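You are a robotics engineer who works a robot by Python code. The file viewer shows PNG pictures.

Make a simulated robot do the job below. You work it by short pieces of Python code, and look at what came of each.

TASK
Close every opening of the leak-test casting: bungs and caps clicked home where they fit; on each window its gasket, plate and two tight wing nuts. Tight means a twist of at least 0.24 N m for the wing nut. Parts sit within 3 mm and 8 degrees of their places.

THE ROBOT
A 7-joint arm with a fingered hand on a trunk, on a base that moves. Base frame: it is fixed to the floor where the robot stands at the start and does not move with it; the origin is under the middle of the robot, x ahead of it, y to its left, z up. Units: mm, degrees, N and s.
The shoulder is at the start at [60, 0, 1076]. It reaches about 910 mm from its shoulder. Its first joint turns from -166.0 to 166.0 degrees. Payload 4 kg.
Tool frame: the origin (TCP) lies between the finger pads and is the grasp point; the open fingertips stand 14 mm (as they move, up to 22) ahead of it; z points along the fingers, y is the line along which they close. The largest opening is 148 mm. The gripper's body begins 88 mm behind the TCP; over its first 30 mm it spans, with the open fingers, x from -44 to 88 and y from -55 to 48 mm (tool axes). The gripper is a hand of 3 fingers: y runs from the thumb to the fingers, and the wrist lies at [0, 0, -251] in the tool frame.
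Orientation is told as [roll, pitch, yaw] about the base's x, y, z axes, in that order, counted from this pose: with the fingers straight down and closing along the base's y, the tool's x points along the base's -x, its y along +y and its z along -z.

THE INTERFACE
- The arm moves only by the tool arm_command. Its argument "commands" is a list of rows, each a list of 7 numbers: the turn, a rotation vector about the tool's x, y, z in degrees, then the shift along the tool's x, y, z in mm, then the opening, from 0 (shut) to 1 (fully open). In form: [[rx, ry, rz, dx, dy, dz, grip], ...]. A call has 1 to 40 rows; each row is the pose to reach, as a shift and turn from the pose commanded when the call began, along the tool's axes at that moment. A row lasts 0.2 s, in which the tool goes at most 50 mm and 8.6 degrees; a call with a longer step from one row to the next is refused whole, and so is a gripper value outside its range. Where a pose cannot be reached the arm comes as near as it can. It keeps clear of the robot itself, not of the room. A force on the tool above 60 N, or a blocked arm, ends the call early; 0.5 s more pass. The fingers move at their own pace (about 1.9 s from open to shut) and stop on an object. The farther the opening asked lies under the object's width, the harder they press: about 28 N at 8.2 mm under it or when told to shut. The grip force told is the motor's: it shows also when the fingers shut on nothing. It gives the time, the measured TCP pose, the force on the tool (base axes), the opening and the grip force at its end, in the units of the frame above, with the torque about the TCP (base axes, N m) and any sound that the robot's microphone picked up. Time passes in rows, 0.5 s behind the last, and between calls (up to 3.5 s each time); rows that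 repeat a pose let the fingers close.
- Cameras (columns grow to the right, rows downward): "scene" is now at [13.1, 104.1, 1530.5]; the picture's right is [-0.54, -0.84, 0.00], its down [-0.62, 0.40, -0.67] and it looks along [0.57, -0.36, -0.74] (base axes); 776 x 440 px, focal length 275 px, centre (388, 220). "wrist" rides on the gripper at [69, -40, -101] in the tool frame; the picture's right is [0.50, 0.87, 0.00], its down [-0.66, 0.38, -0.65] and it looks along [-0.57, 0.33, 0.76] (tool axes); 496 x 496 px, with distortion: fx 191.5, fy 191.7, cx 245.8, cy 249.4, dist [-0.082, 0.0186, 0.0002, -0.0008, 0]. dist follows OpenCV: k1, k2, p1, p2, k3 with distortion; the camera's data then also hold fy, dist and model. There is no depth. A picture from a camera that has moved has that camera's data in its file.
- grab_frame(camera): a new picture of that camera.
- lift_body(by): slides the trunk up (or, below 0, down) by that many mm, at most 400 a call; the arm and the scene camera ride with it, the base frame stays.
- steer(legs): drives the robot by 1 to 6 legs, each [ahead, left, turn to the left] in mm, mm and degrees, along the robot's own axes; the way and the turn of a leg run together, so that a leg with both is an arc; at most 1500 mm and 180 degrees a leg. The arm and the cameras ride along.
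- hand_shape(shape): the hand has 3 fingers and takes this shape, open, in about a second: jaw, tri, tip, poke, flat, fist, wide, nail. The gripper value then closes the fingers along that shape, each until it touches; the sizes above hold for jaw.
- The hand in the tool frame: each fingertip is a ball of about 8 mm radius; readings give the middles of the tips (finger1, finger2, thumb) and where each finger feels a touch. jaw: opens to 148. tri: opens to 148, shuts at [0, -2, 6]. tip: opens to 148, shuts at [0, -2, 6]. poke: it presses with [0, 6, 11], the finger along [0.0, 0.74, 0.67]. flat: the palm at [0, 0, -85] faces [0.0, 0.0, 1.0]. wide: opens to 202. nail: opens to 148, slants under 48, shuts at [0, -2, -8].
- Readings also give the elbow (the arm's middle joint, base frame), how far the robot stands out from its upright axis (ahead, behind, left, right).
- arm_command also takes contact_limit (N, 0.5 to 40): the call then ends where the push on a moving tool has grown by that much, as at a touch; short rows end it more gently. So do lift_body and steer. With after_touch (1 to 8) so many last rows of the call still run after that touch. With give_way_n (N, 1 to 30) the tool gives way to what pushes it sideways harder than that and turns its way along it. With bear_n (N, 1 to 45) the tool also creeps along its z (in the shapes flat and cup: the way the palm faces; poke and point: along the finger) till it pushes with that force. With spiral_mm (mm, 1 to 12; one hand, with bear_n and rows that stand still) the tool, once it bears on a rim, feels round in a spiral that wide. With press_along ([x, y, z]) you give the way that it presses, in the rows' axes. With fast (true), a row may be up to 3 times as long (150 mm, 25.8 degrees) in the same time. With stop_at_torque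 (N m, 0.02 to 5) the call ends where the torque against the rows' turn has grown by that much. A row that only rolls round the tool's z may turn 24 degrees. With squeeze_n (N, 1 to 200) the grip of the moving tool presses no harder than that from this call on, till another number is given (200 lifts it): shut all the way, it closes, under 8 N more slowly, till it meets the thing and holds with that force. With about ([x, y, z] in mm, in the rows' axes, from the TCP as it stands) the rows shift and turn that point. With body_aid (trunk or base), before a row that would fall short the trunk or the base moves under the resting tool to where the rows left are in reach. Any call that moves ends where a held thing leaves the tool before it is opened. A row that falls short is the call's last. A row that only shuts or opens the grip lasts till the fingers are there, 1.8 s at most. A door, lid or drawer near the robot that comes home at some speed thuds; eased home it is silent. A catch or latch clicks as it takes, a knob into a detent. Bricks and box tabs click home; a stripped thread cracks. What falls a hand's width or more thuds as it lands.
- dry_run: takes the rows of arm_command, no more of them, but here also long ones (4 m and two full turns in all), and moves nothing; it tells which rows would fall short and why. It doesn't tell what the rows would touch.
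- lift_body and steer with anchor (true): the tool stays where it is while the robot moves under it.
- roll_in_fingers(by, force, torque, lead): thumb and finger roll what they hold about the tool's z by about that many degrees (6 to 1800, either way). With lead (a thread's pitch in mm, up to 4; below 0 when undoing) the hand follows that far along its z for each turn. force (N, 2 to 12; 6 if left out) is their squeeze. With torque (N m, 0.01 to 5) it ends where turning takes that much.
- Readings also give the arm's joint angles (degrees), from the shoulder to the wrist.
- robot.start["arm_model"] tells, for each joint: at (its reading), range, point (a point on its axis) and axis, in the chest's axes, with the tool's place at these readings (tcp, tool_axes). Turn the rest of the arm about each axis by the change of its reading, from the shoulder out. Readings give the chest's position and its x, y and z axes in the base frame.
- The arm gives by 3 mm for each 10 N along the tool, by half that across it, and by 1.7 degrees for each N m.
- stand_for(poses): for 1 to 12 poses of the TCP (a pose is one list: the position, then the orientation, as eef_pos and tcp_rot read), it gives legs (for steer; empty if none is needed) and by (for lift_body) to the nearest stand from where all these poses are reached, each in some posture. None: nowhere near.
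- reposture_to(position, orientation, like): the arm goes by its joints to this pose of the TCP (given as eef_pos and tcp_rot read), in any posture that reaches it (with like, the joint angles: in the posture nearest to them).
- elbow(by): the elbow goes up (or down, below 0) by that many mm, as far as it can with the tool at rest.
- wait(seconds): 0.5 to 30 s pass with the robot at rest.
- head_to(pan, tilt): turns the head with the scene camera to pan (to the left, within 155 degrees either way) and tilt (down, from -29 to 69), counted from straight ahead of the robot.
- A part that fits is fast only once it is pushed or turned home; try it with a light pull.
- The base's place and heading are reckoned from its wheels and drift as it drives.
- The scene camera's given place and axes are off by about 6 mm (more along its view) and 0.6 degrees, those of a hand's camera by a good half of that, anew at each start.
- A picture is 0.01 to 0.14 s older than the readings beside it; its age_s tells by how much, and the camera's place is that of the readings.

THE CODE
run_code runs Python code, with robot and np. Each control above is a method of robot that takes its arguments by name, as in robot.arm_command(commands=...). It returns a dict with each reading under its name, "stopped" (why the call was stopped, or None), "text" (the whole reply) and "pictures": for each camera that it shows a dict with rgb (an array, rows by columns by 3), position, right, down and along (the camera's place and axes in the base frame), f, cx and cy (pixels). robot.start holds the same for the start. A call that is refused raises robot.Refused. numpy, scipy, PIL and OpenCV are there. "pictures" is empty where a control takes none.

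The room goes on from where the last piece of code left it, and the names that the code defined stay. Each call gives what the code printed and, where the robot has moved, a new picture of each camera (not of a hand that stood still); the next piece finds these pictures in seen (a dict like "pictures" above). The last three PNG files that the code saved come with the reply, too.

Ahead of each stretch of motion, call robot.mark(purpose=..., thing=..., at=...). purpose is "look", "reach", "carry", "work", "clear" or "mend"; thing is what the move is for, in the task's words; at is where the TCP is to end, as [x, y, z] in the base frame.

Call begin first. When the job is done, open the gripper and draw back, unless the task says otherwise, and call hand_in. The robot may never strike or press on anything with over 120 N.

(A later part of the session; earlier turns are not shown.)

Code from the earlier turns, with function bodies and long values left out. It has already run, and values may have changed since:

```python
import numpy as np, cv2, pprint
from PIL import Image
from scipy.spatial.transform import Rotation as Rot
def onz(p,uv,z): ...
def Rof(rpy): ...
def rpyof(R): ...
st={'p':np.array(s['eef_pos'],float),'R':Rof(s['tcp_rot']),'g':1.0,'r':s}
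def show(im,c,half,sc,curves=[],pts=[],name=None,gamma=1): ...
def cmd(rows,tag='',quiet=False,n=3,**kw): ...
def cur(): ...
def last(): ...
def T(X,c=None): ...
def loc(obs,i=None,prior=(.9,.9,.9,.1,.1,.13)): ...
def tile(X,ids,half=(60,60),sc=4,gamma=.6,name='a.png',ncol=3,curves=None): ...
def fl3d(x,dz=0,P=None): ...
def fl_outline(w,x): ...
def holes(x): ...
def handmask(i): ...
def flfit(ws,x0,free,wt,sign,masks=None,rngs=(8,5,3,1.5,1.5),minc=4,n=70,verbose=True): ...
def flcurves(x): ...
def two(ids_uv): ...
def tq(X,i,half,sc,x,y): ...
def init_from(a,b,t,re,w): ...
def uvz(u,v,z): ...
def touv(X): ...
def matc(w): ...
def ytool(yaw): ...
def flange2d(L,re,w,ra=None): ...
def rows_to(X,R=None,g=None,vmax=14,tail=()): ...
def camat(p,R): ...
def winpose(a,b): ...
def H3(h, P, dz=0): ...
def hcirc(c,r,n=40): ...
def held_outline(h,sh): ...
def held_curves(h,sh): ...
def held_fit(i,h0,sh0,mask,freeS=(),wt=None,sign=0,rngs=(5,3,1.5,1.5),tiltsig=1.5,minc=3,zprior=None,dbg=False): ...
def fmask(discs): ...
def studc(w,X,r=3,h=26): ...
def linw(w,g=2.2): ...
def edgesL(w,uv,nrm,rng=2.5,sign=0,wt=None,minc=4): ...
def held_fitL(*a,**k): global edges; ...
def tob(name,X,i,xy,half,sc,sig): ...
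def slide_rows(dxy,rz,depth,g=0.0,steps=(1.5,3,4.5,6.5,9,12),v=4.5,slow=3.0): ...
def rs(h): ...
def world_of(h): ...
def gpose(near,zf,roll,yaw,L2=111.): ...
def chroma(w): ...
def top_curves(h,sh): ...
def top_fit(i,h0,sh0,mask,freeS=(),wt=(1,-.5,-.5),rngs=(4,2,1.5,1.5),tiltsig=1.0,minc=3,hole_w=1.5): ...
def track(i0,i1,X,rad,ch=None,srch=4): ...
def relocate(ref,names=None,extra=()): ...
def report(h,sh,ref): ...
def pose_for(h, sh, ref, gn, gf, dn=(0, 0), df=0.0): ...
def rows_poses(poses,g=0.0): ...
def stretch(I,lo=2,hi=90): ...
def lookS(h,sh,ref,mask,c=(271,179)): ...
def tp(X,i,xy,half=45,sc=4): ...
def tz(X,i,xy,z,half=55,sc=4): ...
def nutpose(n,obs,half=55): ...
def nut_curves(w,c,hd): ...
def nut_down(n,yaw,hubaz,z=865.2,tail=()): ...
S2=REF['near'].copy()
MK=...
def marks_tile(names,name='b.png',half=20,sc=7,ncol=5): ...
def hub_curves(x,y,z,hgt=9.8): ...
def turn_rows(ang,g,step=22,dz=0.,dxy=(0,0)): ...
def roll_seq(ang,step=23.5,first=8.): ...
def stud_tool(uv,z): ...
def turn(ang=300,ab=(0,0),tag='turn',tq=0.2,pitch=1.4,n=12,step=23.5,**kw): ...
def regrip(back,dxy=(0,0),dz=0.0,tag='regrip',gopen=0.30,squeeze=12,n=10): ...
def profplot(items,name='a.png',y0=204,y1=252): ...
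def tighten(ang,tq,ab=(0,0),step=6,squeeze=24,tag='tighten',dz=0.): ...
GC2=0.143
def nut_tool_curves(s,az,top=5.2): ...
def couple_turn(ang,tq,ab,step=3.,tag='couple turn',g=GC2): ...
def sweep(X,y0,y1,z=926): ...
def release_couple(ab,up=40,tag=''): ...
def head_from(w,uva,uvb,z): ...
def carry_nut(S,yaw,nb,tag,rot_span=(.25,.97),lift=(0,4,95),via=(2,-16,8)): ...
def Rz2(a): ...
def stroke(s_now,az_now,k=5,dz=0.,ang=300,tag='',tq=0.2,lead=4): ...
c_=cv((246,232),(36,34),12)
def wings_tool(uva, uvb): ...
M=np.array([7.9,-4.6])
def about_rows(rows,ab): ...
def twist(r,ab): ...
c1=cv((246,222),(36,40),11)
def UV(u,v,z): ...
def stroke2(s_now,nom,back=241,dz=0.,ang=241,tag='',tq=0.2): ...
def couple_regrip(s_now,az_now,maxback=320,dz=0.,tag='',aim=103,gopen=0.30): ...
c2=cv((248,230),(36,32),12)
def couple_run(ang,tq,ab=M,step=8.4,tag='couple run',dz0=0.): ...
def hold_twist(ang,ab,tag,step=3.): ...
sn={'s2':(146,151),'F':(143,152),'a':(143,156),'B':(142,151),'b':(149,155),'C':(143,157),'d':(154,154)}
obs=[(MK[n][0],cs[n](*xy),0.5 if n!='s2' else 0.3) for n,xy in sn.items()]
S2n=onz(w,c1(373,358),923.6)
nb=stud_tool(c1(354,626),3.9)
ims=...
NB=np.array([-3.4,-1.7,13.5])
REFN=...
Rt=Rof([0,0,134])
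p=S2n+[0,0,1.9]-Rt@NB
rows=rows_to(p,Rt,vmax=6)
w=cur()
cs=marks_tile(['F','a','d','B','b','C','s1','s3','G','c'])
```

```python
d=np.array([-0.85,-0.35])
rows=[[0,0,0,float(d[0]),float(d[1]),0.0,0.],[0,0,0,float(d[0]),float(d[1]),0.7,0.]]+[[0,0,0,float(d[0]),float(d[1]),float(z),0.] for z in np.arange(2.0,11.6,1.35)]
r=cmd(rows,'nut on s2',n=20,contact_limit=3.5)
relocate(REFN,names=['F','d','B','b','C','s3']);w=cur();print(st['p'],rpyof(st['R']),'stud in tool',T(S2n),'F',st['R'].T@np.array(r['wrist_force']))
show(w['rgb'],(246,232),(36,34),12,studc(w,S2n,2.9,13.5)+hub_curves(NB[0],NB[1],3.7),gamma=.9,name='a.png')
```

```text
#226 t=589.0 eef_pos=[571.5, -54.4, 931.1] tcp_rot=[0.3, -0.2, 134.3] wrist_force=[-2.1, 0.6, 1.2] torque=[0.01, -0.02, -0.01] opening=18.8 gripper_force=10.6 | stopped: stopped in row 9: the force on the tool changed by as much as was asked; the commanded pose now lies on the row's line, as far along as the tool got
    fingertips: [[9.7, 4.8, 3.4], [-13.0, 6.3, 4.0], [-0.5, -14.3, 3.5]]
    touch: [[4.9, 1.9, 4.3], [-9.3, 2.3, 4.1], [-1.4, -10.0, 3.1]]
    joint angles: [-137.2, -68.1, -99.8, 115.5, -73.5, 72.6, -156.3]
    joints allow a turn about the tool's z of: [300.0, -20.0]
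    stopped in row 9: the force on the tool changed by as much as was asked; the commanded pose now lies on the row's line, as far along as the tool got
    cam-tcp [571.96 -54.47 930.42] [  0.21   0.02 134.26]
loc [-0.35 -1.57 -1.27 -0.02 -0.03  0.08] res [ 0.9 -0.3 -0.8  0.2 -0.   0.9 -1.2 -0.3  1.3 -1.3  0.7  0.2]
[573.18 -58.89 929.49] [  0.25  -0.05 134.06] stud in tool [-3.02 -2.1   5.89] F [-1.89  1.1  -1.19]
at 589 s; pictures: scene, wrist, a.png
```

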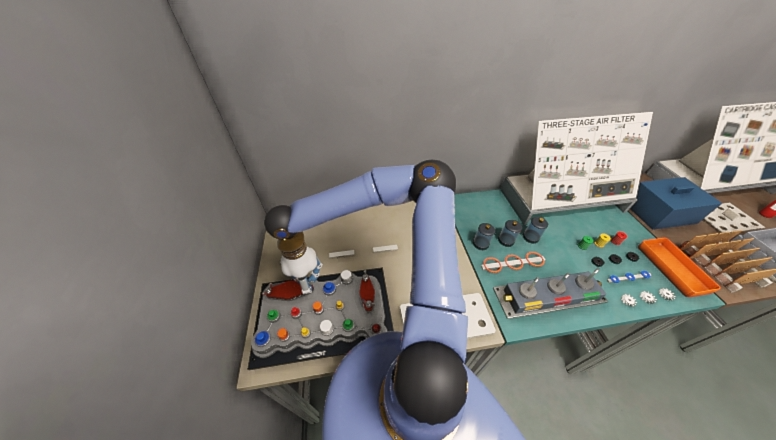

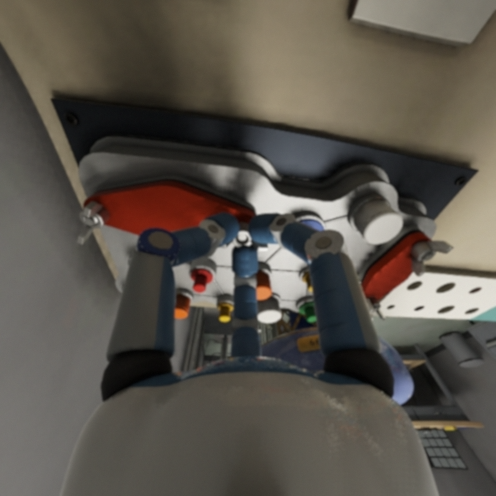

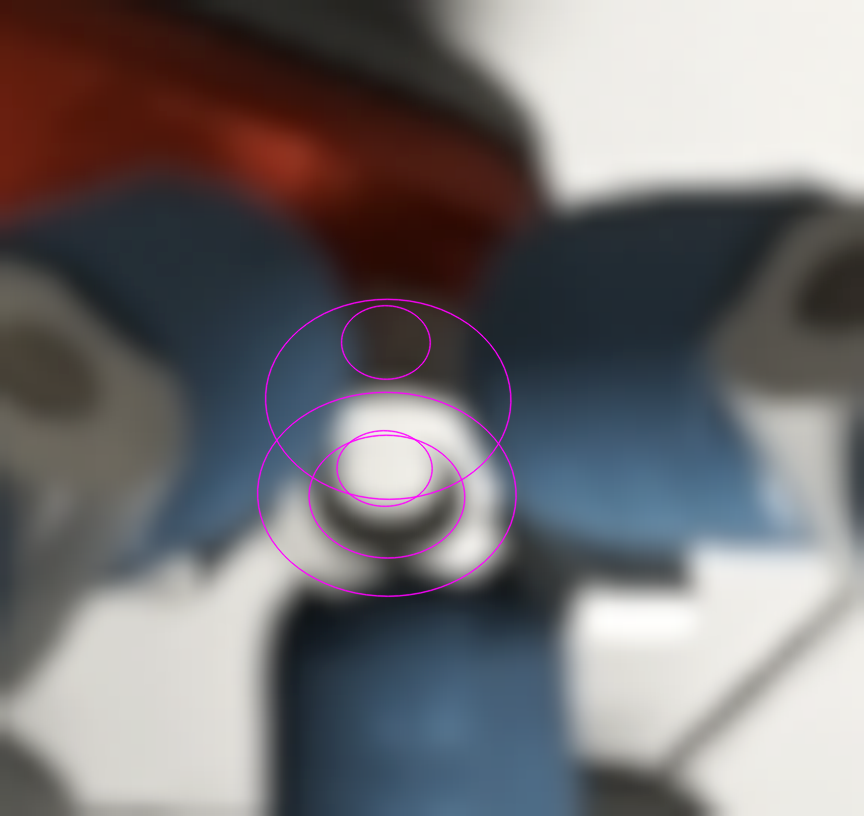

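```python
cur();robot.mark(purpose='work',thing='wing nut',at=[float(S2[0]),float(S2[1]),928.])
rows=turn_rows(297,0.0);ab=(-3.2,-1.9)
d=robot.dry_run(commands=rows)['text'];print(d)
if d.startswith('every'):
    r=cmd(rows,'s2 stroke 1',n=16,about=[ab[0],ab[1],0.],bear_n=3,stop_at_torque=0.2)
    w=cur();print(st['p'],rpyof(st['R']),'stud in tool',T(S2n),twist(r,ab))
    show(w['rgb'],(246,232),(36,34),12,[],gamma=.7,name='a.png')
```

```text
every row is in reach
fingertips at the last pose, as now bent (base frame): [[582.0, -58.0, 927.0], [561.0, -65.0, 927.0], [567.0, -43.0, 927.0]]
#227 t=592.5 eef_pos=[572.7, -52.9, 928.3] tcp_rot=[0.1, -0.4, -163.3] wrist_force=[-3.0, 0.3, 1.5] torque=[-0.03, 0.06, 0.07] opening=19.6 gripper_force=10.2 | stopped: None
    fingertips: [[9.2, 4.8, 3.1], [-13.0, 6.3, 4.0], [-0.5, -14.3, 3.5]]
    touch: [[4.4, 2.0, 4.0], [-9.7, 1.8, 3.6], [-1.0, -9.6, 4.3]]
    joint angles: [-162.1, -36.0, -142.2, 114.7, -33.4, 41.0, 113.9]
    joints allow a turn about the tool's z of: [10.0, -310.0]
    cam-tcp [573.29 -53.35 928.81] [  -0.01   -0.43 -163.19]
[574.81 -56.02 928.56] [   0.05   -0.41 -163.54] stud in tool [-1.9  -1.36  4.97] (np.float64(0.06838763679611472), array([-2.8 , -1.15, -1.48]))
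at 593 s; pictures: scene, wrist, a.png
```

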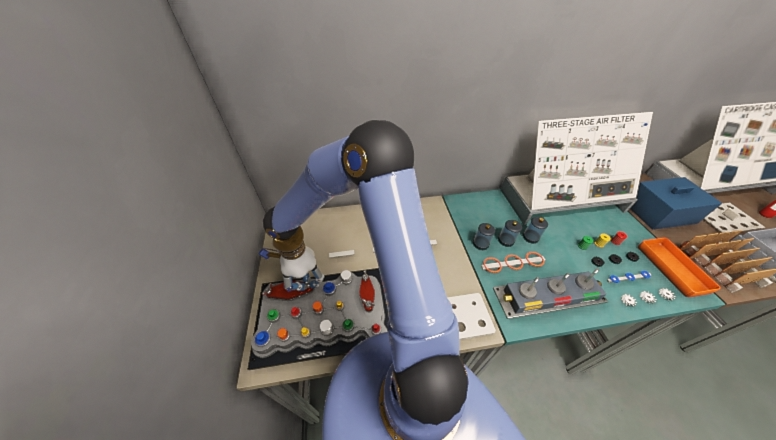

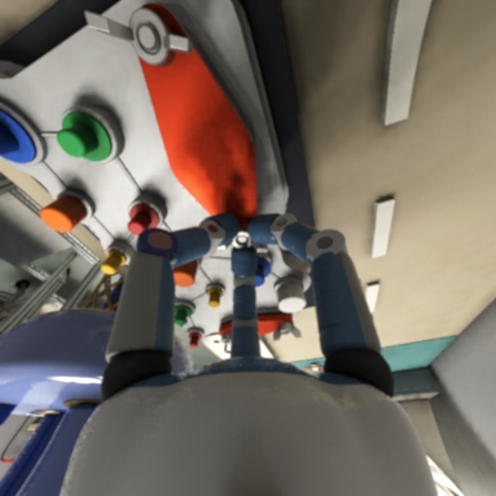

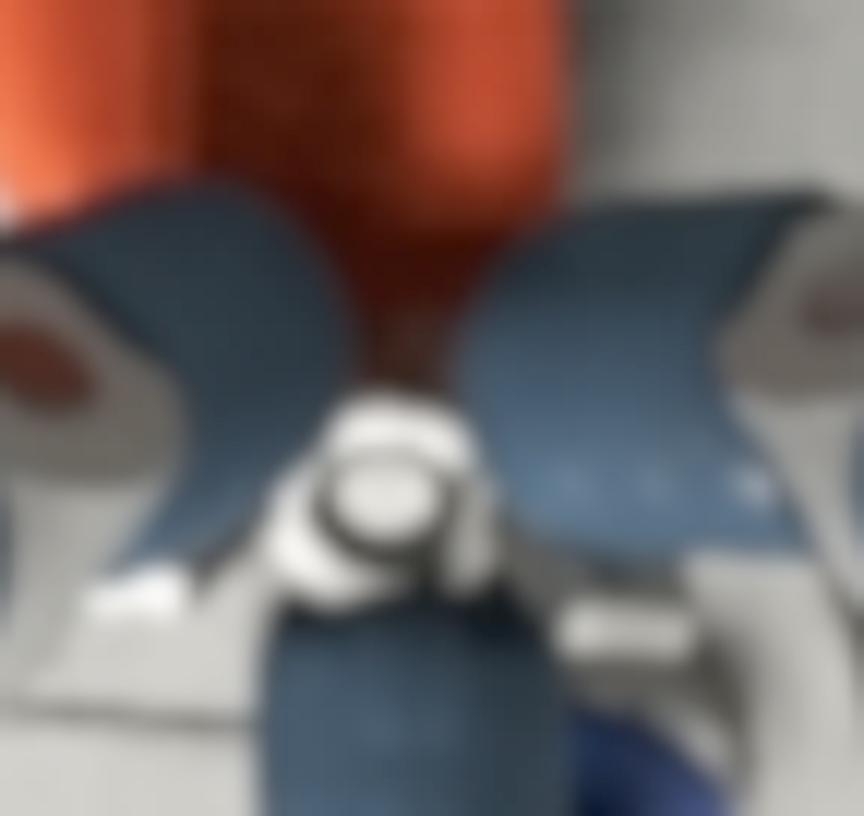

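```python
s_=stud_tool(c_(385,492),4.5);print(s_,wings_tool(c_(628,632),c_(130,592))[0])
r=stroke2(s_,60,back=299,ang=298,dz=0.,tag='s2 2')
```

```text
[-3.62 -1.68  4.5 ] (-6, array([-4.2, -1.5]), np.float64(66.2), np.float64(28.7))
back 299 dxy [-5.18 -1.22] wings then at 0
#228 t=598.5 eef_pos=[568.7, -52.9, 926.0] tcp_rot=[0.1, 0.2, 136.1] wrist_force=[-0.9, 1.3, -0.6] torque=[0.01, 0.0, 0.05] opening=19.2 gripper_force=11.7 | stopped: None
    mean force: [-0.67, 0.74, 0.0]
    fingertips: [[11.1, 8.8, 4.2], [-10.1, 5.8, 2.5], [-1.5, -13.5, 4.8]]
    touch: [[6.6, 4.1, 3.8], [-5.1, 3.7, 2.9], [1.9, -9.0, 4.4]]
    joint angles: [-137.3, -69.3, -99.3, 116.2, -74.9, 73.2, -156.8]
    joints allow a turn about the tool's z of: [310.0, -10.0]
    cam-tcp [568.97 -52.8  927.33] [  0.07   0.18 136.18]
tips centroid [-0.17  0.37  3.83] F [-1.55 -0.32  0.59]
#229 t=601.7 eef_pos=[571.4, -54.0, 927.3] tcp_rot=[-0.1, -0.3, -162.0] wrist_force=[3.2, 1.9, 0.4] torque=[0.03, -0.03, 0.02] opening=17.5 gripper_force=11.8 | stopped: None
    fingertips: [[10.2, 6.0, 4.6], [-10.1, 5.8, 2.5], [0.5, -15.4, 5.0]]
    touch: [[5.9, 3.0, 3.6], [-7.5, 1.2, 3.0], [-0.5, -10.3, 5.5]]
    joint angles: [-146.7, -47.0, -120.7, 115.7, -54.2, 50.9, 128.8]
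    joints allow a turn about the tool's z of: [60.0, -310.0]
    cam-tcp [570.46 -54.83 925.89] [   0.03   -0.14 -161.96]
[572.73 -57.3  926.6 ]
twist,F (np.float64(0.02488340304939241), array([ 3.63, -0.82, -0.42])) wings nominal 0 yaw -162.27898224259764
at 602 s; pictures: scene, wrist, a.png
```

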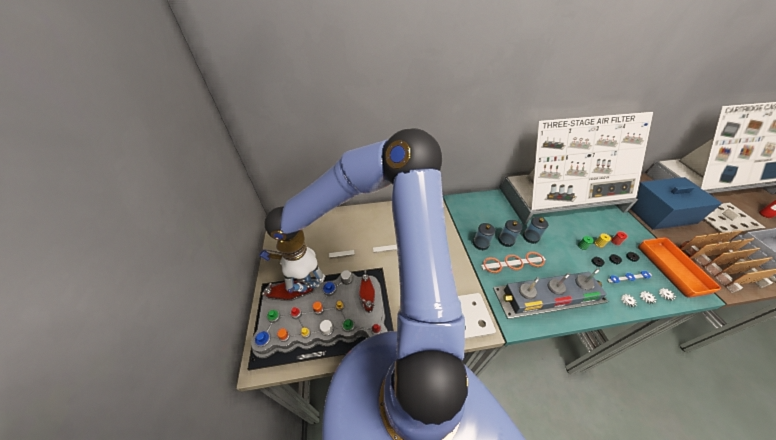

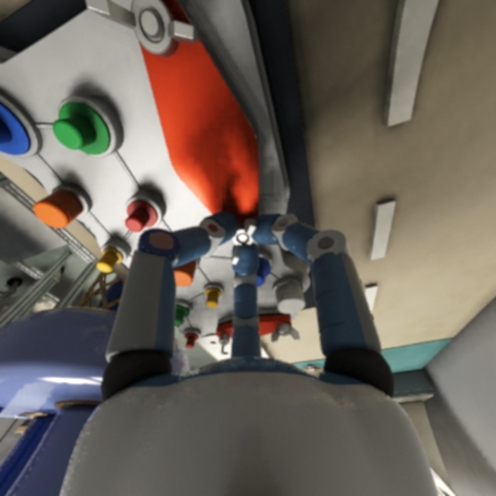

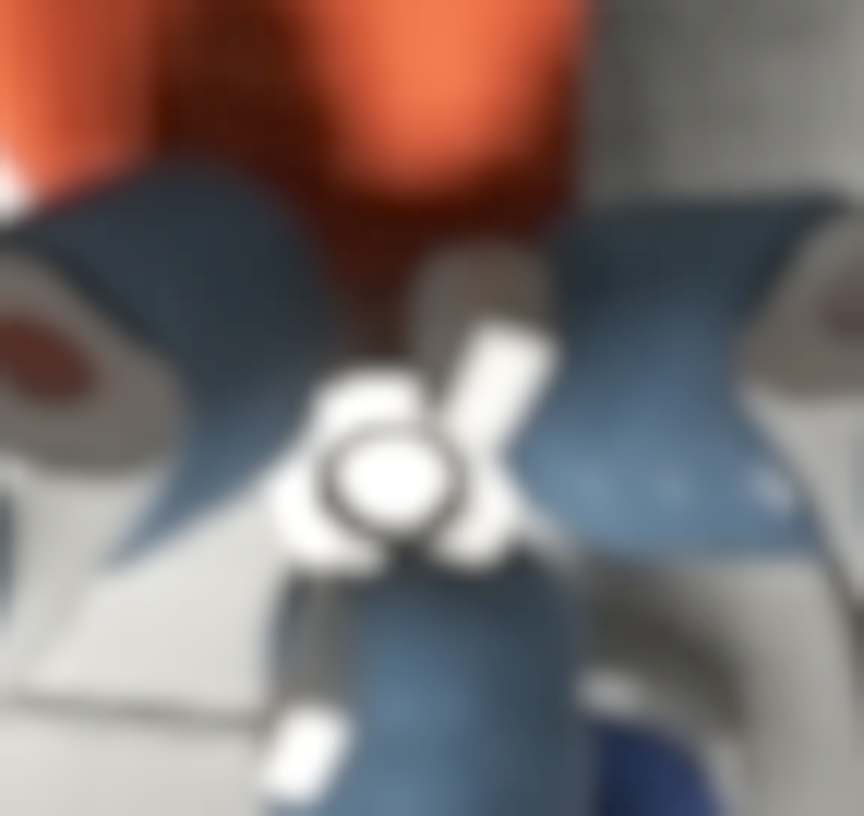

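```python
s_=stud_tool(c_(393,480),3.2);print(s_,wings_tool(c_(497,382),c_(305,755))[0])
r=stroke2(s_,0,back=301,ang=301,dz=-0.5,tag='s2 3')
```

```text
[-1.7 -2.2  3.2] (-6, array([-1.8, -2. ]), np.float64(171.9), np.float64(29.7))
back 301 dxy [-1.17 -3.6 ] wings then at 120
#230 t=607.7 eef_pos=[567.2, -52.3, 926.1] tcp_rot=[0.5, -0.2, 139.3] wrist_force=[-0.7, 0.3, -0.8] torque=[-0.03, 0.01, 0.03] opening=18.9 gripper_force=9.0 | stopped: None
    mean force: [0.03, -0.23, -0.01]
    fingertips: [[11.8, 7.6, 6.1], [-10.1, 5.8, 2.5], [-0.2, -14.6, 3.9]]
    touch: [[8.6, 4.8, 5.8], [-4.8, 2.7, 3.0], [3.4, -11.0, 5.6]]
    joint angles: [-137.4, -70.5, -98.4, 115.9, -75.3, 74.7, -159.7]
    joints allow a turn about the tool's z of: [360.0, -10.0]
    cam-tcp [566.79 -51.03 926.  ] [  0.46  -0.15 139.27]
tips centroid [ 0.5  -0.4   4.17] F [-0.72  0.22  0.8 ]
#231 t=611.1 eef_pos=[567.4, -53.8, 926.6] tcp_rot=[0.4, -0.2, -162.2] wrist_force=[1.1, -4.6, -0.8] torque=[-0.05, 0.0, 0.02] opening=16.7 gripper_force=12.1 | stopped: None
    fingertips: [[12.9, 7.8, 5.6], [-9.4, 6.5, 2.7], [-0.1, -13.5, 4.0]]
    touch: [[9.7, 3.6, 4.8], [-3.6, 3.1, 3.5], [3.2, -9.0, 3.6]]
    joint angles: [-146.7, -47.0, -120.2, 116.4, -55.1, 51.1, 130.2]
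    joints allow a turn about the tool's z of: [60.0, -310.0]
    cam-tcp [566.96 -54.46 926.25] [   0.43   -0.12 -162.21]
[568.98 -56.99 926.42]
twist,F (np.float64(0.025352750575623677), array([-0.36,  4.71,  0.83])) wings nominal 120 yaw -162.5014999171026
at 611 s; pictures: scene, wrist, a.png
```

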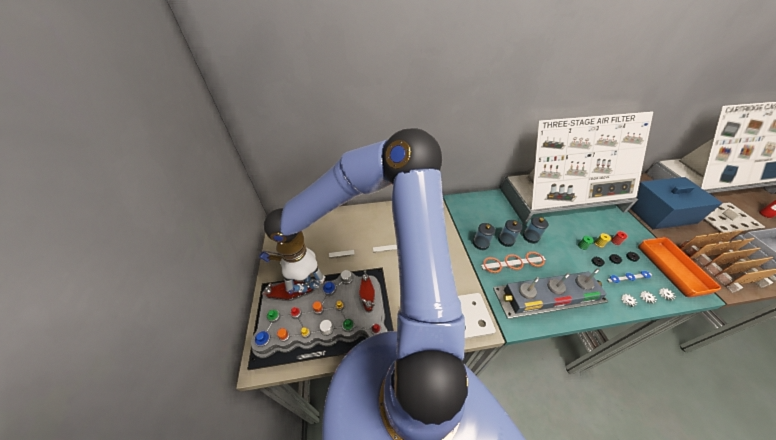

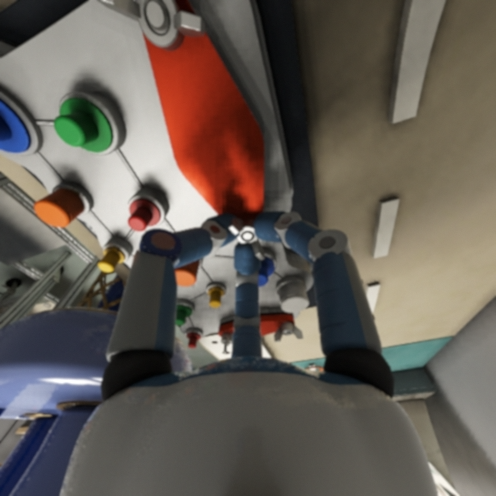

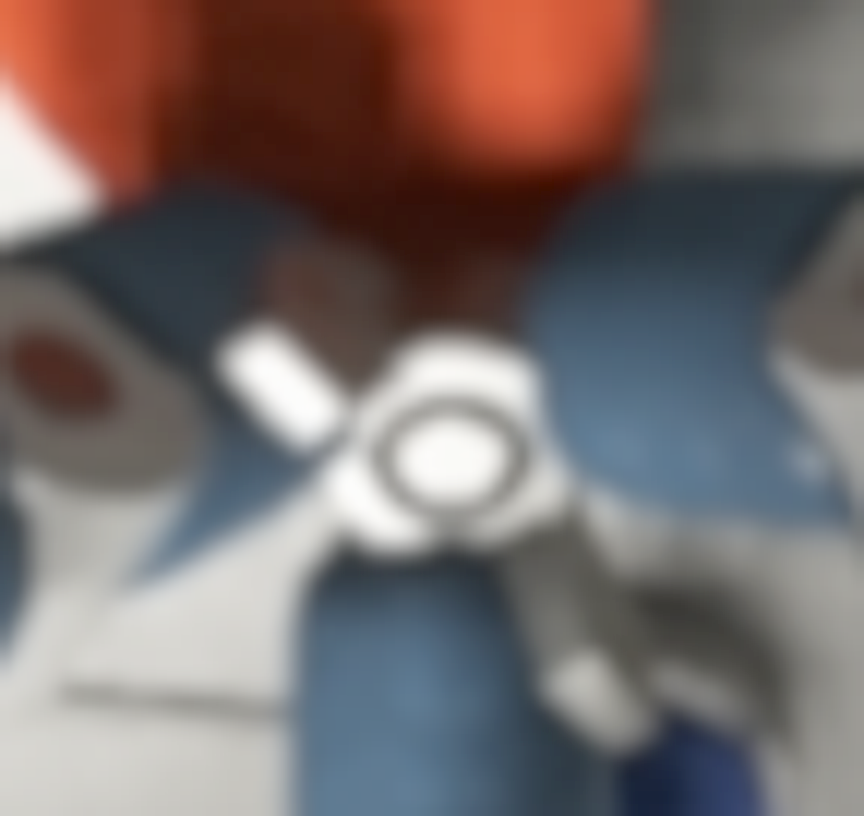

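```python
s_=stud_tool(c_(452,457),2.8);print(s_,wings_tool(c_(282,387),c_(600,705))[0])
r=stroke2(s_,120,back=301,ang=301,dz=-0.4,tag='s2 4')
```

```text
[ 1.79 -0.17  2.8 ] (-6, array([ 1.5, -0.2]), np.float64(112.1), np.float64(29.3))
back 301 dxy [2.87 1.14] wings then at 60
#232 t=617.5 eef_pos=[571.4, -50.9, 925.9] tcp_rot=[0.6, 0.2, 139.2] wrist_force=[-0.2, -0.5, -0.4] torque=[0.0, -0.02, 0.01] opening=20.8 gripper_force=8.9 | stopped: None
    mean force: [0.52, 0.28, 0.0]
    fingertips: [[13.6, 5.3, 3.3], [-12.3, 7.7, 4.0], [-0.3, -13.9, 3.1]]
    touch: [[7.6, 6.0, 3.2], [-6.9, 5.7, 4.5], [-0.5, -6.9, 4.3]]
    joint angles: [-137.7, -70.5, -98.6, 115.4, -75.5, 74.9, -159.6]
    joints allow a turn about the tool's z of: [360.0, -10.0]
    cam-tcp [569.98 -52.61 925.24] [  0.41   0.29 139.07]
tips centroid [ 0.33 -0.3   3.47] F [0.17 0.51 0.4 ]
#233 t=621.0 eef_pos=[570.7, -51.1, 925.1] tcp_rot=[0.1, -0.5, -161.6] wrist_force=[0.7, -1.7, 0.1] torque=[-0.02, -0.01, 0.03] opening=18.8 gripper_force=8.2 | stopped: None
    fingertips: [[12.1, 6.7, 3.9], [-12.9, 7.4, 3.9], [0.6, -13.1, 3.5]]
    touch: [[7.5, 6.8, 4.7], [-7.5, 5.0, 3.8], [1.8, -5.3, 3.5]]
    joint angles: [-146.9, -47.8, -119.9, 115.5, -54.9, 51.9, 129.5]
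    joints allow a turn about the tool's z of: [60.0, -310.0]
    cam-tcp [570.32 -50.49 924.64] [   0.16   -0.27 -161.77]
[572.33 -53.68 924.87]
twist,F (np.float64(0.027700101327630688), array([ 0.13,  1.83, -0.1 ])) wings nominal 60 yaw -161.98464682843948
at 621 s; pictures: scene, wrist, a.png
```

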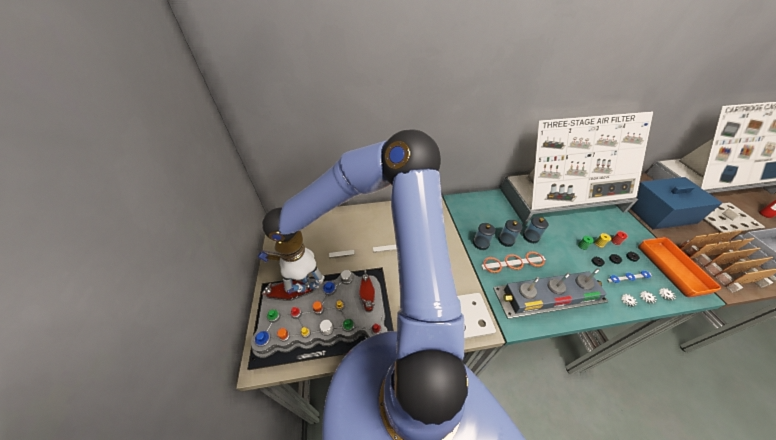

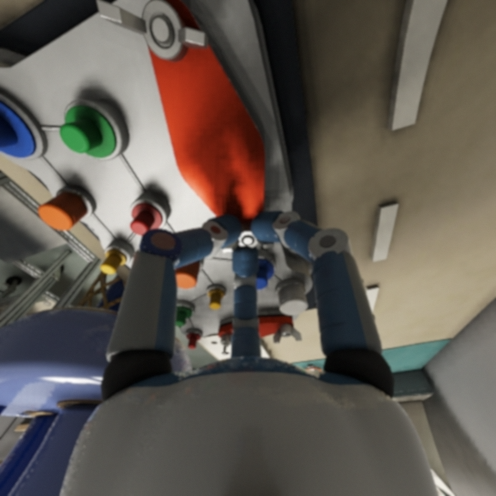

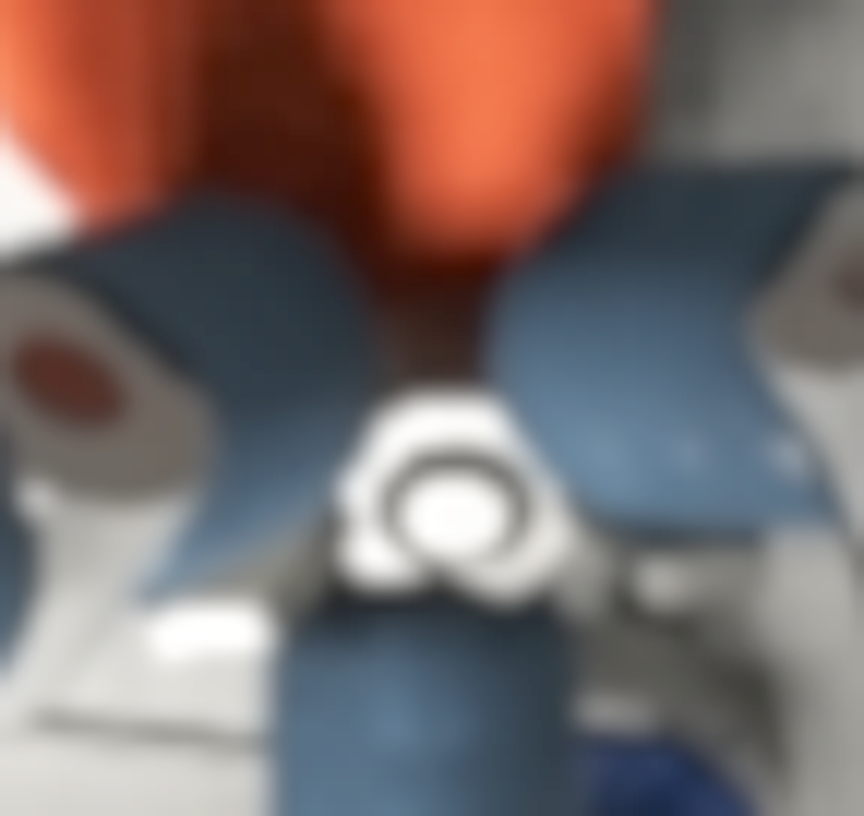

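```python
s_=stud_tool(c_(455,517),1.3);print(s_,wings_tool(c_(705,577),c_(208,632))[0])
r=stroke2(s_,60,back=301,ang=255,dz=-0.7,tag='s2 5',tq=0.16)
```

```text
[-0.99  1.66  1.3 ] (-6, array([-1.6,  1.8]), np.float64(51.8), np.float64(28.7))
back 301 dxy [-2.09  2.6 ] wings then at 0
#234 t=627.1 eef_pos=[568.5, -55.5, 927.4] tcp_rot=[0.3, 0.2, 139.1] wrist_force=[2.1, -0.1, 1.3] torque=[0.02, 0.0, -0.03] opening=18.9 gripper_force=11.6 | stopped: None
    mean force: [1.81, -0.39, 0.51]
    fingertips: [[10.1, 6.1, 2.5], [-10.5, 8.0, 4.3], [0.5, -16.6, 5.3]]
    touch: [[6.6, 1.2, 4.7], [-6.4, 3.5, 4.4], [-2.6, -10.0, 5.5]]
    joint angles: [-136.8, -70.9, -98.0, 116.2, -75.9, 75.1, -159.5]
    joints allow a turn about the tool's z of: [330.0, -10.0]
    cam-tcp [568.94 -54.71 926.73] [  0.23   0.19 139.12]
tips centroid [ 0.03 -0.83  4.03] F [ 1.66 -1.29 -1.3 ]
#235 t=630.1 eef_pos=[572.6, -54.1, 925.7] tcp_rot=[0.0, -0.1, -116.1] wrist_force=[4.8, 1.5, 2.6] torque=[0.0, -0.02, 0.04] opening=18.6 gripper_force=12.0 | stopped: None
    fingertips: [[9.0, 6.3, 2.6], [-9.2, 6.5, 3.6], [-0.1, -15.4, 5.0]]
    touch: [[6.3, 2.7, 3.8], [-8.8, 3.0, 4.8], [0.0, -9.4, 4.8]]
    joint angles: [-146.5, -47.7, -120.0, 115.4, -55.0, 51.6, 83.5]
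    joints allow a turn about the tool's z of: [100.0, -270.0]
    cam-tcp [572.83 -54.28 925.42] [  -0.06    0.03 -116.22]
[574.52 -57.08 925.56]
twist,F (np.float64(0.04445906015089442), array([ 3.45,  3.65, -2.61])) wings nominal 0 yaw -116.45868041045445
at 630 s; pictures: scene, wrist, a.png
```

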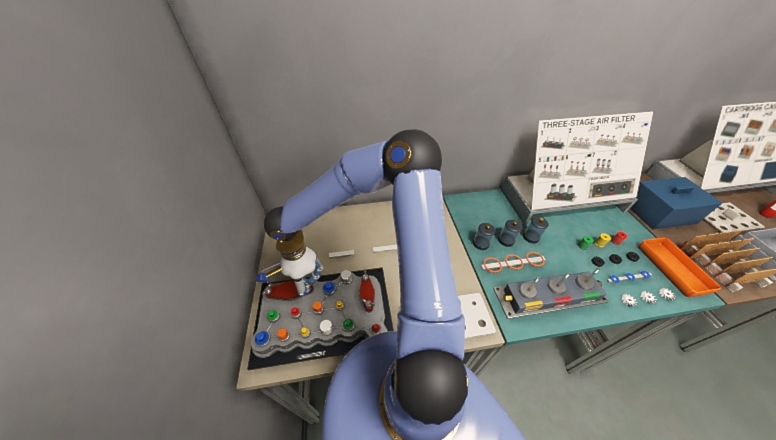

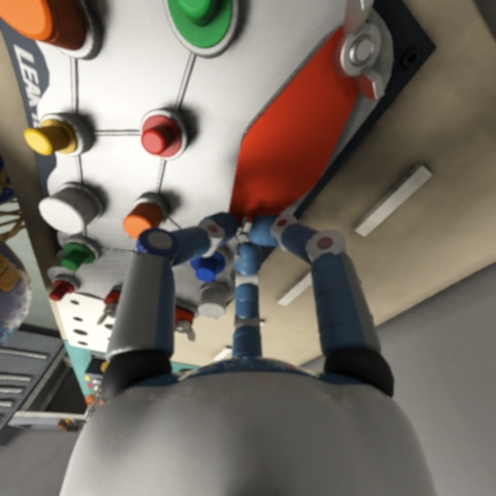

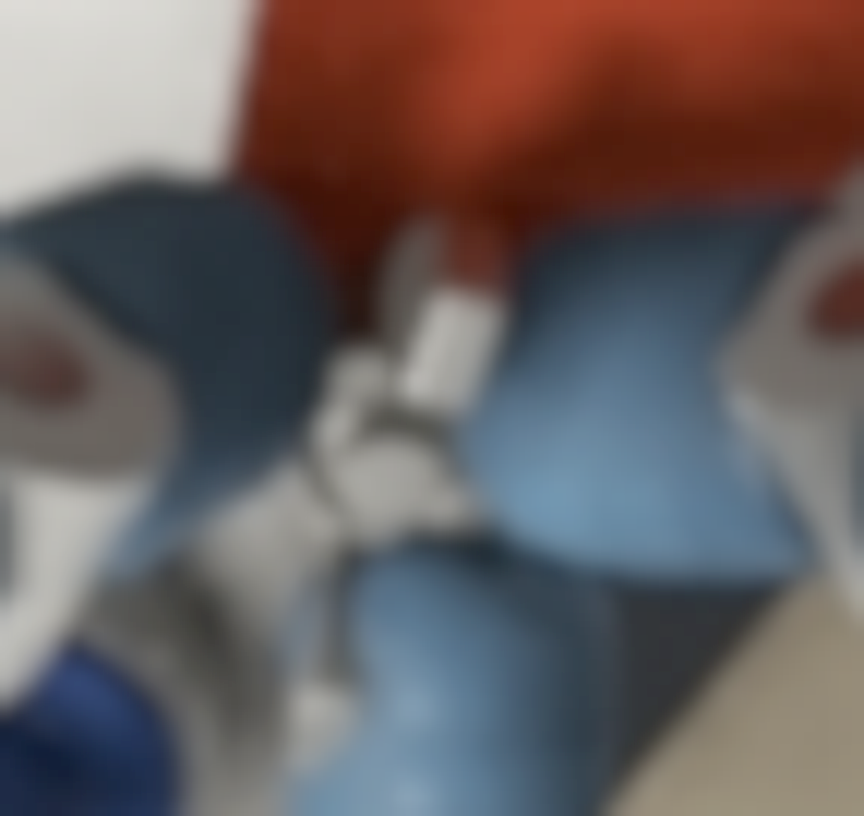

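```python
wg=wings_tool(c_(452,350),c_(322,730));print(wg)
s_=stud_tool(c_(383,487),2.0);print(s_)
r=couple_regrip(s_,wg[2][2]-180,maxback=200,dz=-1.8,tag='s2')
print(st['p'],twist(r,M))
```

```text
[(-6, array([-0.3, -3.6]), np.float64(165.4), np.float64(28.5)), (-5, array([-1. , -3.2]), np.float64(165.4), np.float64(28.8)), (-4, array([-1.7, -2.8]), np.float64(165.4), np.float64(29.1)), (-3, array([-2.5, -2.4]), np.float64(165.4), np.float64(29.4))]
[-1.64 -2.9   2.  ]
back 117.6 centre [-1.12 -2.36] end [6.61 2.51]
#236 t=635.8 eef_pos=[574.1, -49.5, 928.4] tcp_rot=[-0.2, 0.1, 1.8] wrist_force=[2.2, -0.1, 2.1] torque=[-0.01, -0.01, 0.02] opening=23.4 gripper_force=4.5 | stopped: None
    mean force: [0.95, -1.12, 0.99]
    fingertips: [[10.3, 7.3, 3.6], [-8.7, 5.5, 0.8], [-0.1, -16.0, 3.8]]
    touch: [[7.9, 3.0, 5.9], -, [3.6, -11.7, 5.0]]
    joint angles: [-140.0, -62.7, -104.7, 114.7, -69.5, 66.9, -25.2]
    joints allow a turn about the tool's z of: [220.0, -150.0]
    cam-tcp [573.81 -47.93 926.12] [-0.29  0.15  1.75]
[575.78 -51.61 927.26] (np.float64(0.008470843334283377), array([-2.19, -0.18, -2.1 ]))
at 636 s; pictures: scene, wrist, a.png
```

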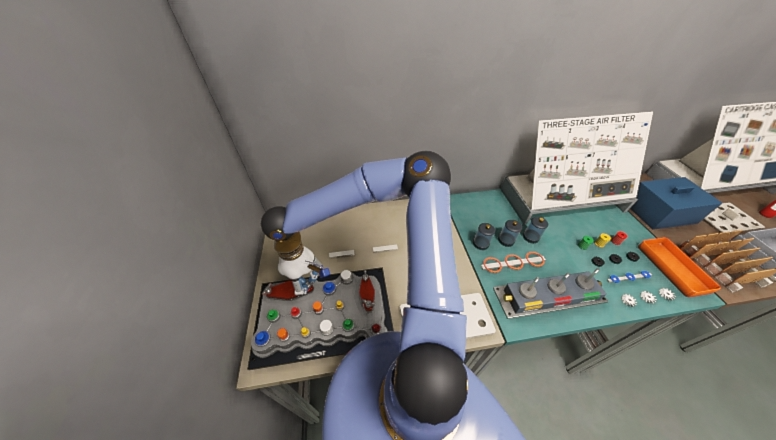

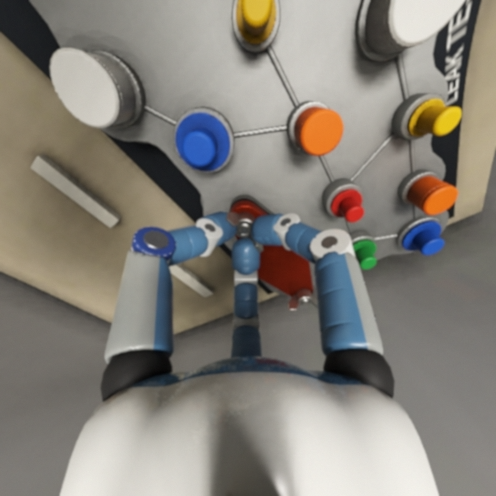

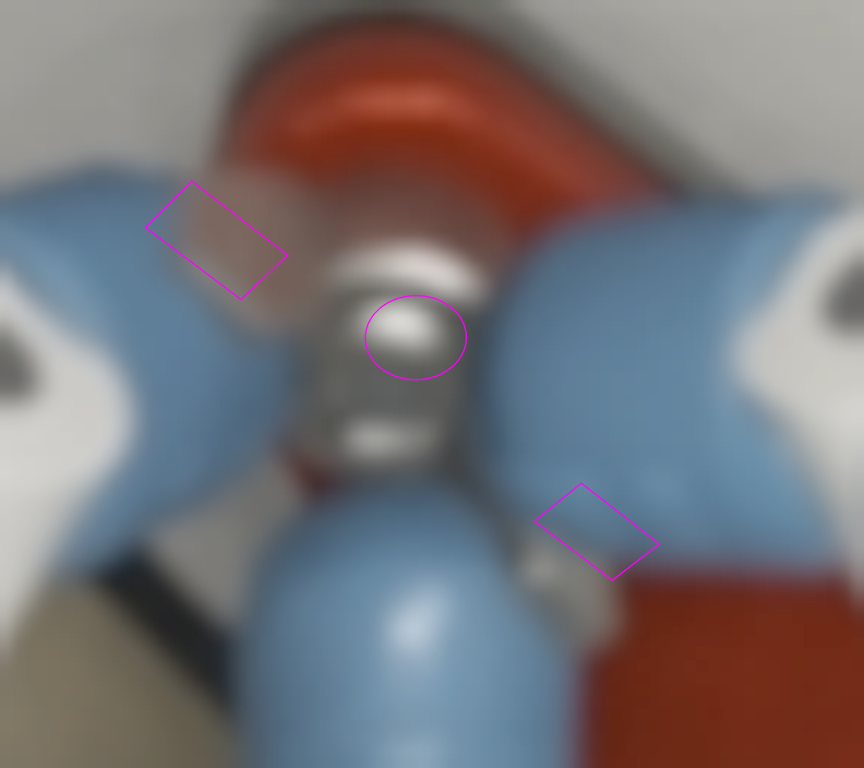

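```python
s_=stud_tool(c2(393,385),3.2);print(s_)
ab=np.array([7.6,-4.8]);dxy=(s_[:2]-ab)*0.85
n=23;step=8.4
rows=[[0,0,float(step*k),float(dxy[0]*min(1,k/3)),float(dxy[1]*min(1,k/3)),float(1.25*step*k/360),GC2] for k in range(1,n+1)]
d=robot.dry_run(commands=about_rows(rows,ab))['text'];print(d[:200])
if d.startswith('every'):
    y0=rpyof(st['R'])[2]
    r=cmd(rows,'couple run s2',n=14,about=[float(ab[0]),float(ab[1]),0.],stop_at_torque=0.22);w=cur()
    print('turned',(y0-rpyof(st['R'])[2])%360,'twist,F',twist(r,ab),st['p'])
    show(w['rgb'],(248,230),(36,32),12,nut_tool_curves(np.r_[ab,4.2],90,top=6),gamma=.7,name='a.png')
```

```text
[ 5.01 -4.41  3.2 ]
every row is in reach
fingertips at the last pose, as now bent (base frame): [[571.0, -66.0, 924.0], [553.0, -60.0, 926.0], [565.0, -41.0, 922.0]]
#237 t=639.6 eef_pos=[571.5, -63.8, 928.0] tcp_rot=[-0.3, 0.2, -107.7] wrist_force=[-0.8, -2.3, 2.0] torque=[0.07, 0.02, 0.16] opening=21.4 gripper_force=1.9 | stopped: stopped in row 14: the torque grew by the amount asked; the commanded pose is now the measured one
    fingertips: [[19.4, 6.8, 5.4], [-13.5, 6.9, 5.2], [0.1, -16.6, 5.2]]
    touch: [[14.6, 7.6, 6.2], -, [3.6, -22.3, -2.2]]
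    joint angles: [-144.0, -48.4, -118.5, 115.6, -55.5, 52.4, 74.0]
    joints allow a turn about the tool's z of: [110.0, -260.0]
    stopped in row 14: the torque grew by the amount asked; the commanded pose is now the measured one
    cam-tcp [572.38 -64.36 927.37] [  -0.45    0.18 -107.77]
turned 109.50784453106385 twist,F (np.float64(0.14796447563099518), array([-2.43, -0.07, -2.01])) [573.69 -66.97 927.68]
at 640 s; pictures: scene, wrist, a.png
```

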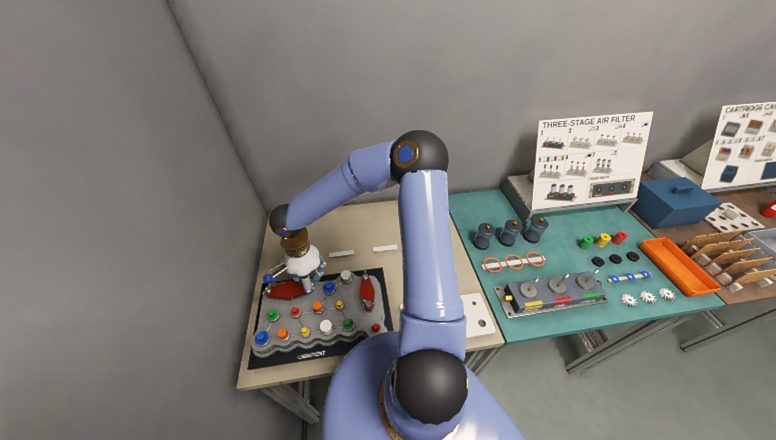

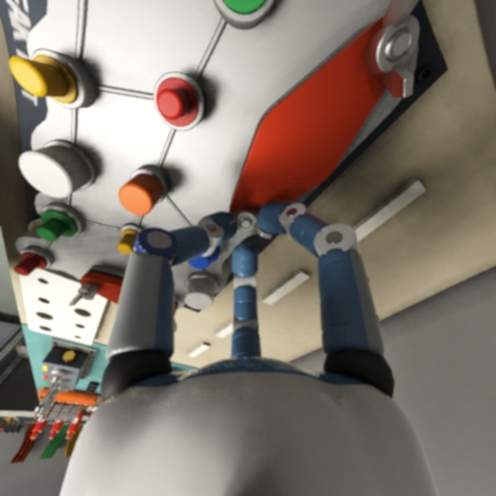

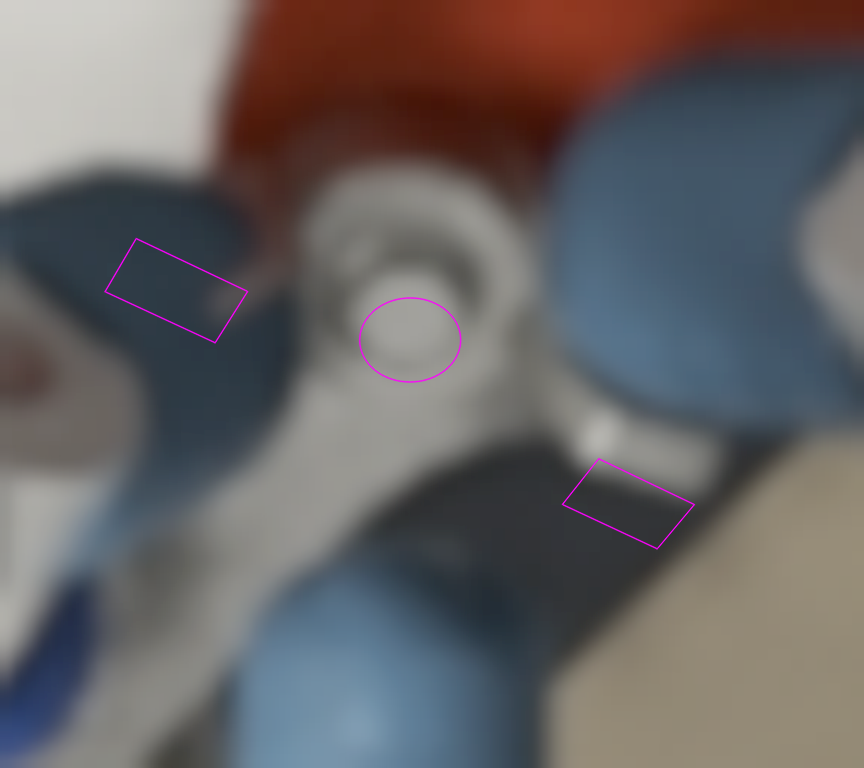

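```python
r=hold_twist(15.5,(8.6,-5.5),'hold twist s2')
```

```text
#238 t=641.6 eef_pos=[569.1, -65.0, 928.3] tcp_rot=[-0.3, -0.1, -122.7] wrist_force=[-3.7, -5.6, 1.8] torque=[0.03, -0.04, 0.35] opening=21.4 gripper_force=1.0 | stopped: None
    mean force: [-3.42, -5.98, 1.22]
    fingertips: [[22.7, 6.5, 6.8], [-15.0, 8.9, 4.8], [0.1, -15.7, 4.9]]
    touch: [[17.9, 8.1, 7.6], -, [4.3, -20.9, -2.6]]
    joint angles: [-145.2, -46.1, -121.0, 116.3, -53.0, 50.4, 87.4]
    joints allow a turn about the tool's z of: [100.0, -270.0]
    cam-tcp [568.43 -65.3  927.79] [  -0.4    -0.14 -122.73]
twist,F (np.float64(0.31244047965412475), array([-6.71, -0.1 , -1.79]))
at 642 s; pictures: scene, wrist, a.png
```

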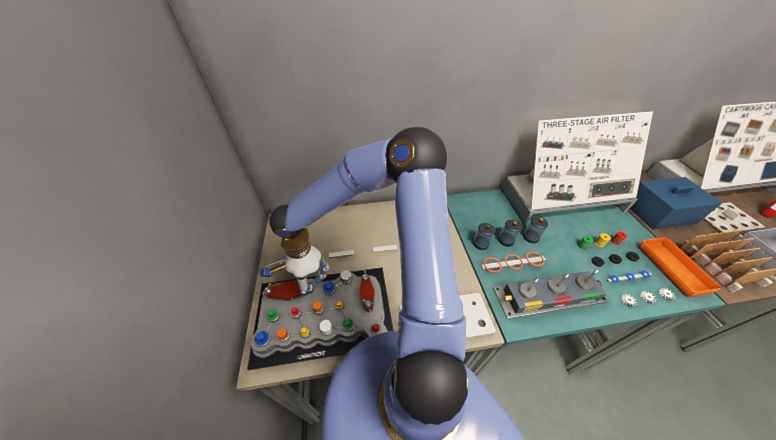

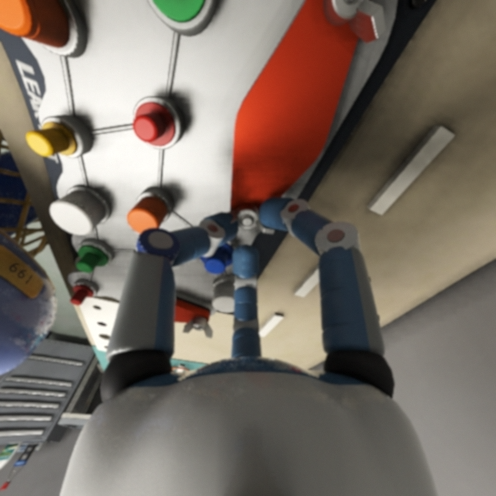

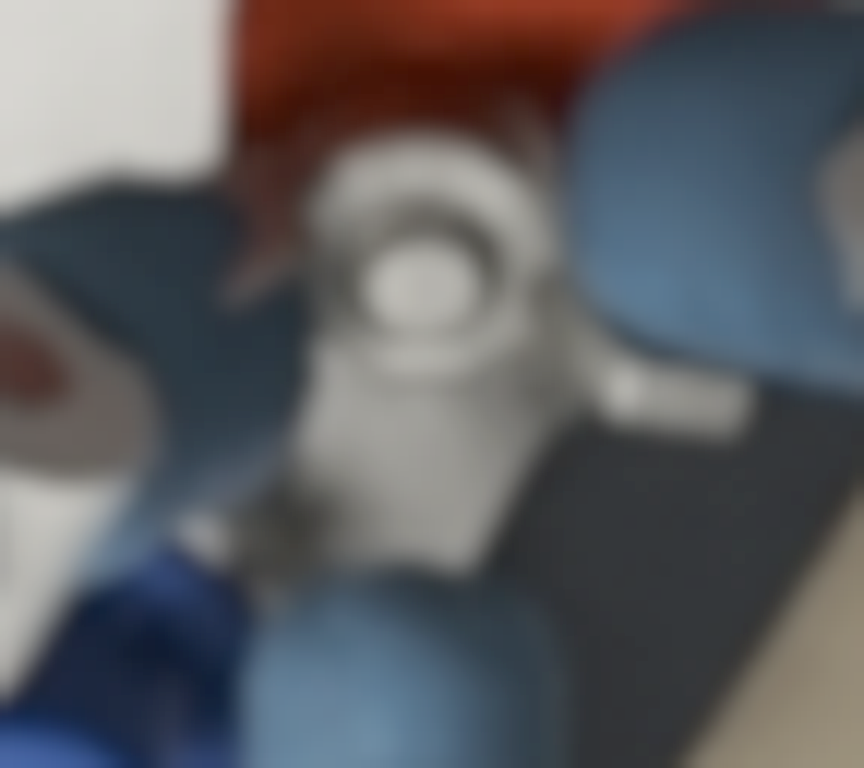

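```python
cur();p0,R0=st['p'].copy(),st['R'].copy();ab=(8.6,-5.5)
rel_=[[0,0,-7,0,0,0,GC2],[0,0,-15,0,0,0,GC2],[0,0,-22,0,0,-2,GC2+.01],[0,0,-26,0,0,-9,GC2+.03],[0,0,-29,0,0,-21,.22],[0,0,-34,0,0,-38,.3]]
rows=about_rows(rel_,ab)
pf=np.array([508.,-36.,1100.]);Rf=Rof([0,0,-53]);df=R0.T@(pf-p0);rvf=Rot.from_matrix(R0.T@Rf).as_rotvec(degrees=True)
q0=np.array(rows[-1])
for fz,fxy,g in [(.16,.06,.4),(.35,.22,.5),(.55,.44,.6),(.73,.66,.7),(.87,.84,.8),(.96,.95,.9),(1,1,1.)]:
    rows.append([float(x) for x in np.r_[q0[:3]+(rvf-q0[:3])*fz,q0[3:5]+(df[:2]-q0[3:5])*fxy,q0[5]+(df[2]-q0[5])*fz,g]])
print(np.round(rows,1))
d=robot.dry_run(commands=rows)['text'];print(d[:200])
if d.startswith('every'):
    robot.mark(purpose='clear',thing='wing nut',at=[float(x) for x in pf])
    r=cmd(rows,'draw back',n=24);w=cur()
    show(w['rgb'],(248,150),(248,150),3,[],gamma=.85,name='a.png')
```

```text
[[   0.     0.    -7.     0.7    1.     0.     0.1]
 [   0.     0.   -15.     1.7    2.     0.     0.1]
 [   0.     0.   -22.     2.7    2.8   -2.     0.2]
 [   0.     0.   -26.     3.3    3.2   -9.     0.2]
 [   0.     0.   -29.     3.7    3.5  -21.     0.2]
 [   0.     0.   -34.     4.5    3.9  -38.     0.3]
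 [   0.     0.1  -20.1    3.8   -0.6  -59.4    0.4]
 [   0.     0.1   -3.6    1.9  -12.6  -84.7    0.5]
 [   0.1    0.2   13.8   -0.8  -29.  -111.4    0.6]
 [   0.1    0.2   29.5   -3.4  -45.5 -135.5    0.7]
 [   0.1    0.3   41.7   -5.6  -58.9 -154.2    0.8]
 [   0.1    0.3   49.5   -7.   -67.2 -166.2    0.9]
 [   0.1    0.3   53.    -7.6  -70.9 -171.5    1. ]]
every row is in reach
fingertips at the last pose, as now bent (base frame): [[530.0, -36.0, 1092.0], [493.0, -42.0, 1094.0], [506.0, -17.0, 1094.0]]
Traceback (most recent call last):
  File "code239", line 13, in <module>
    r=cmd(rows,'draw back',n=24);w=cur()
  File "code9", line 6, in cmd
    r=robot.arm_command(commands=rows,**kw);st['g']=rows[-1][6];upd(r,tag);sync(n)
Refused: row 7 steps farther than a row can; nothing moved
at 642 s; pictures: scene, wrist
```

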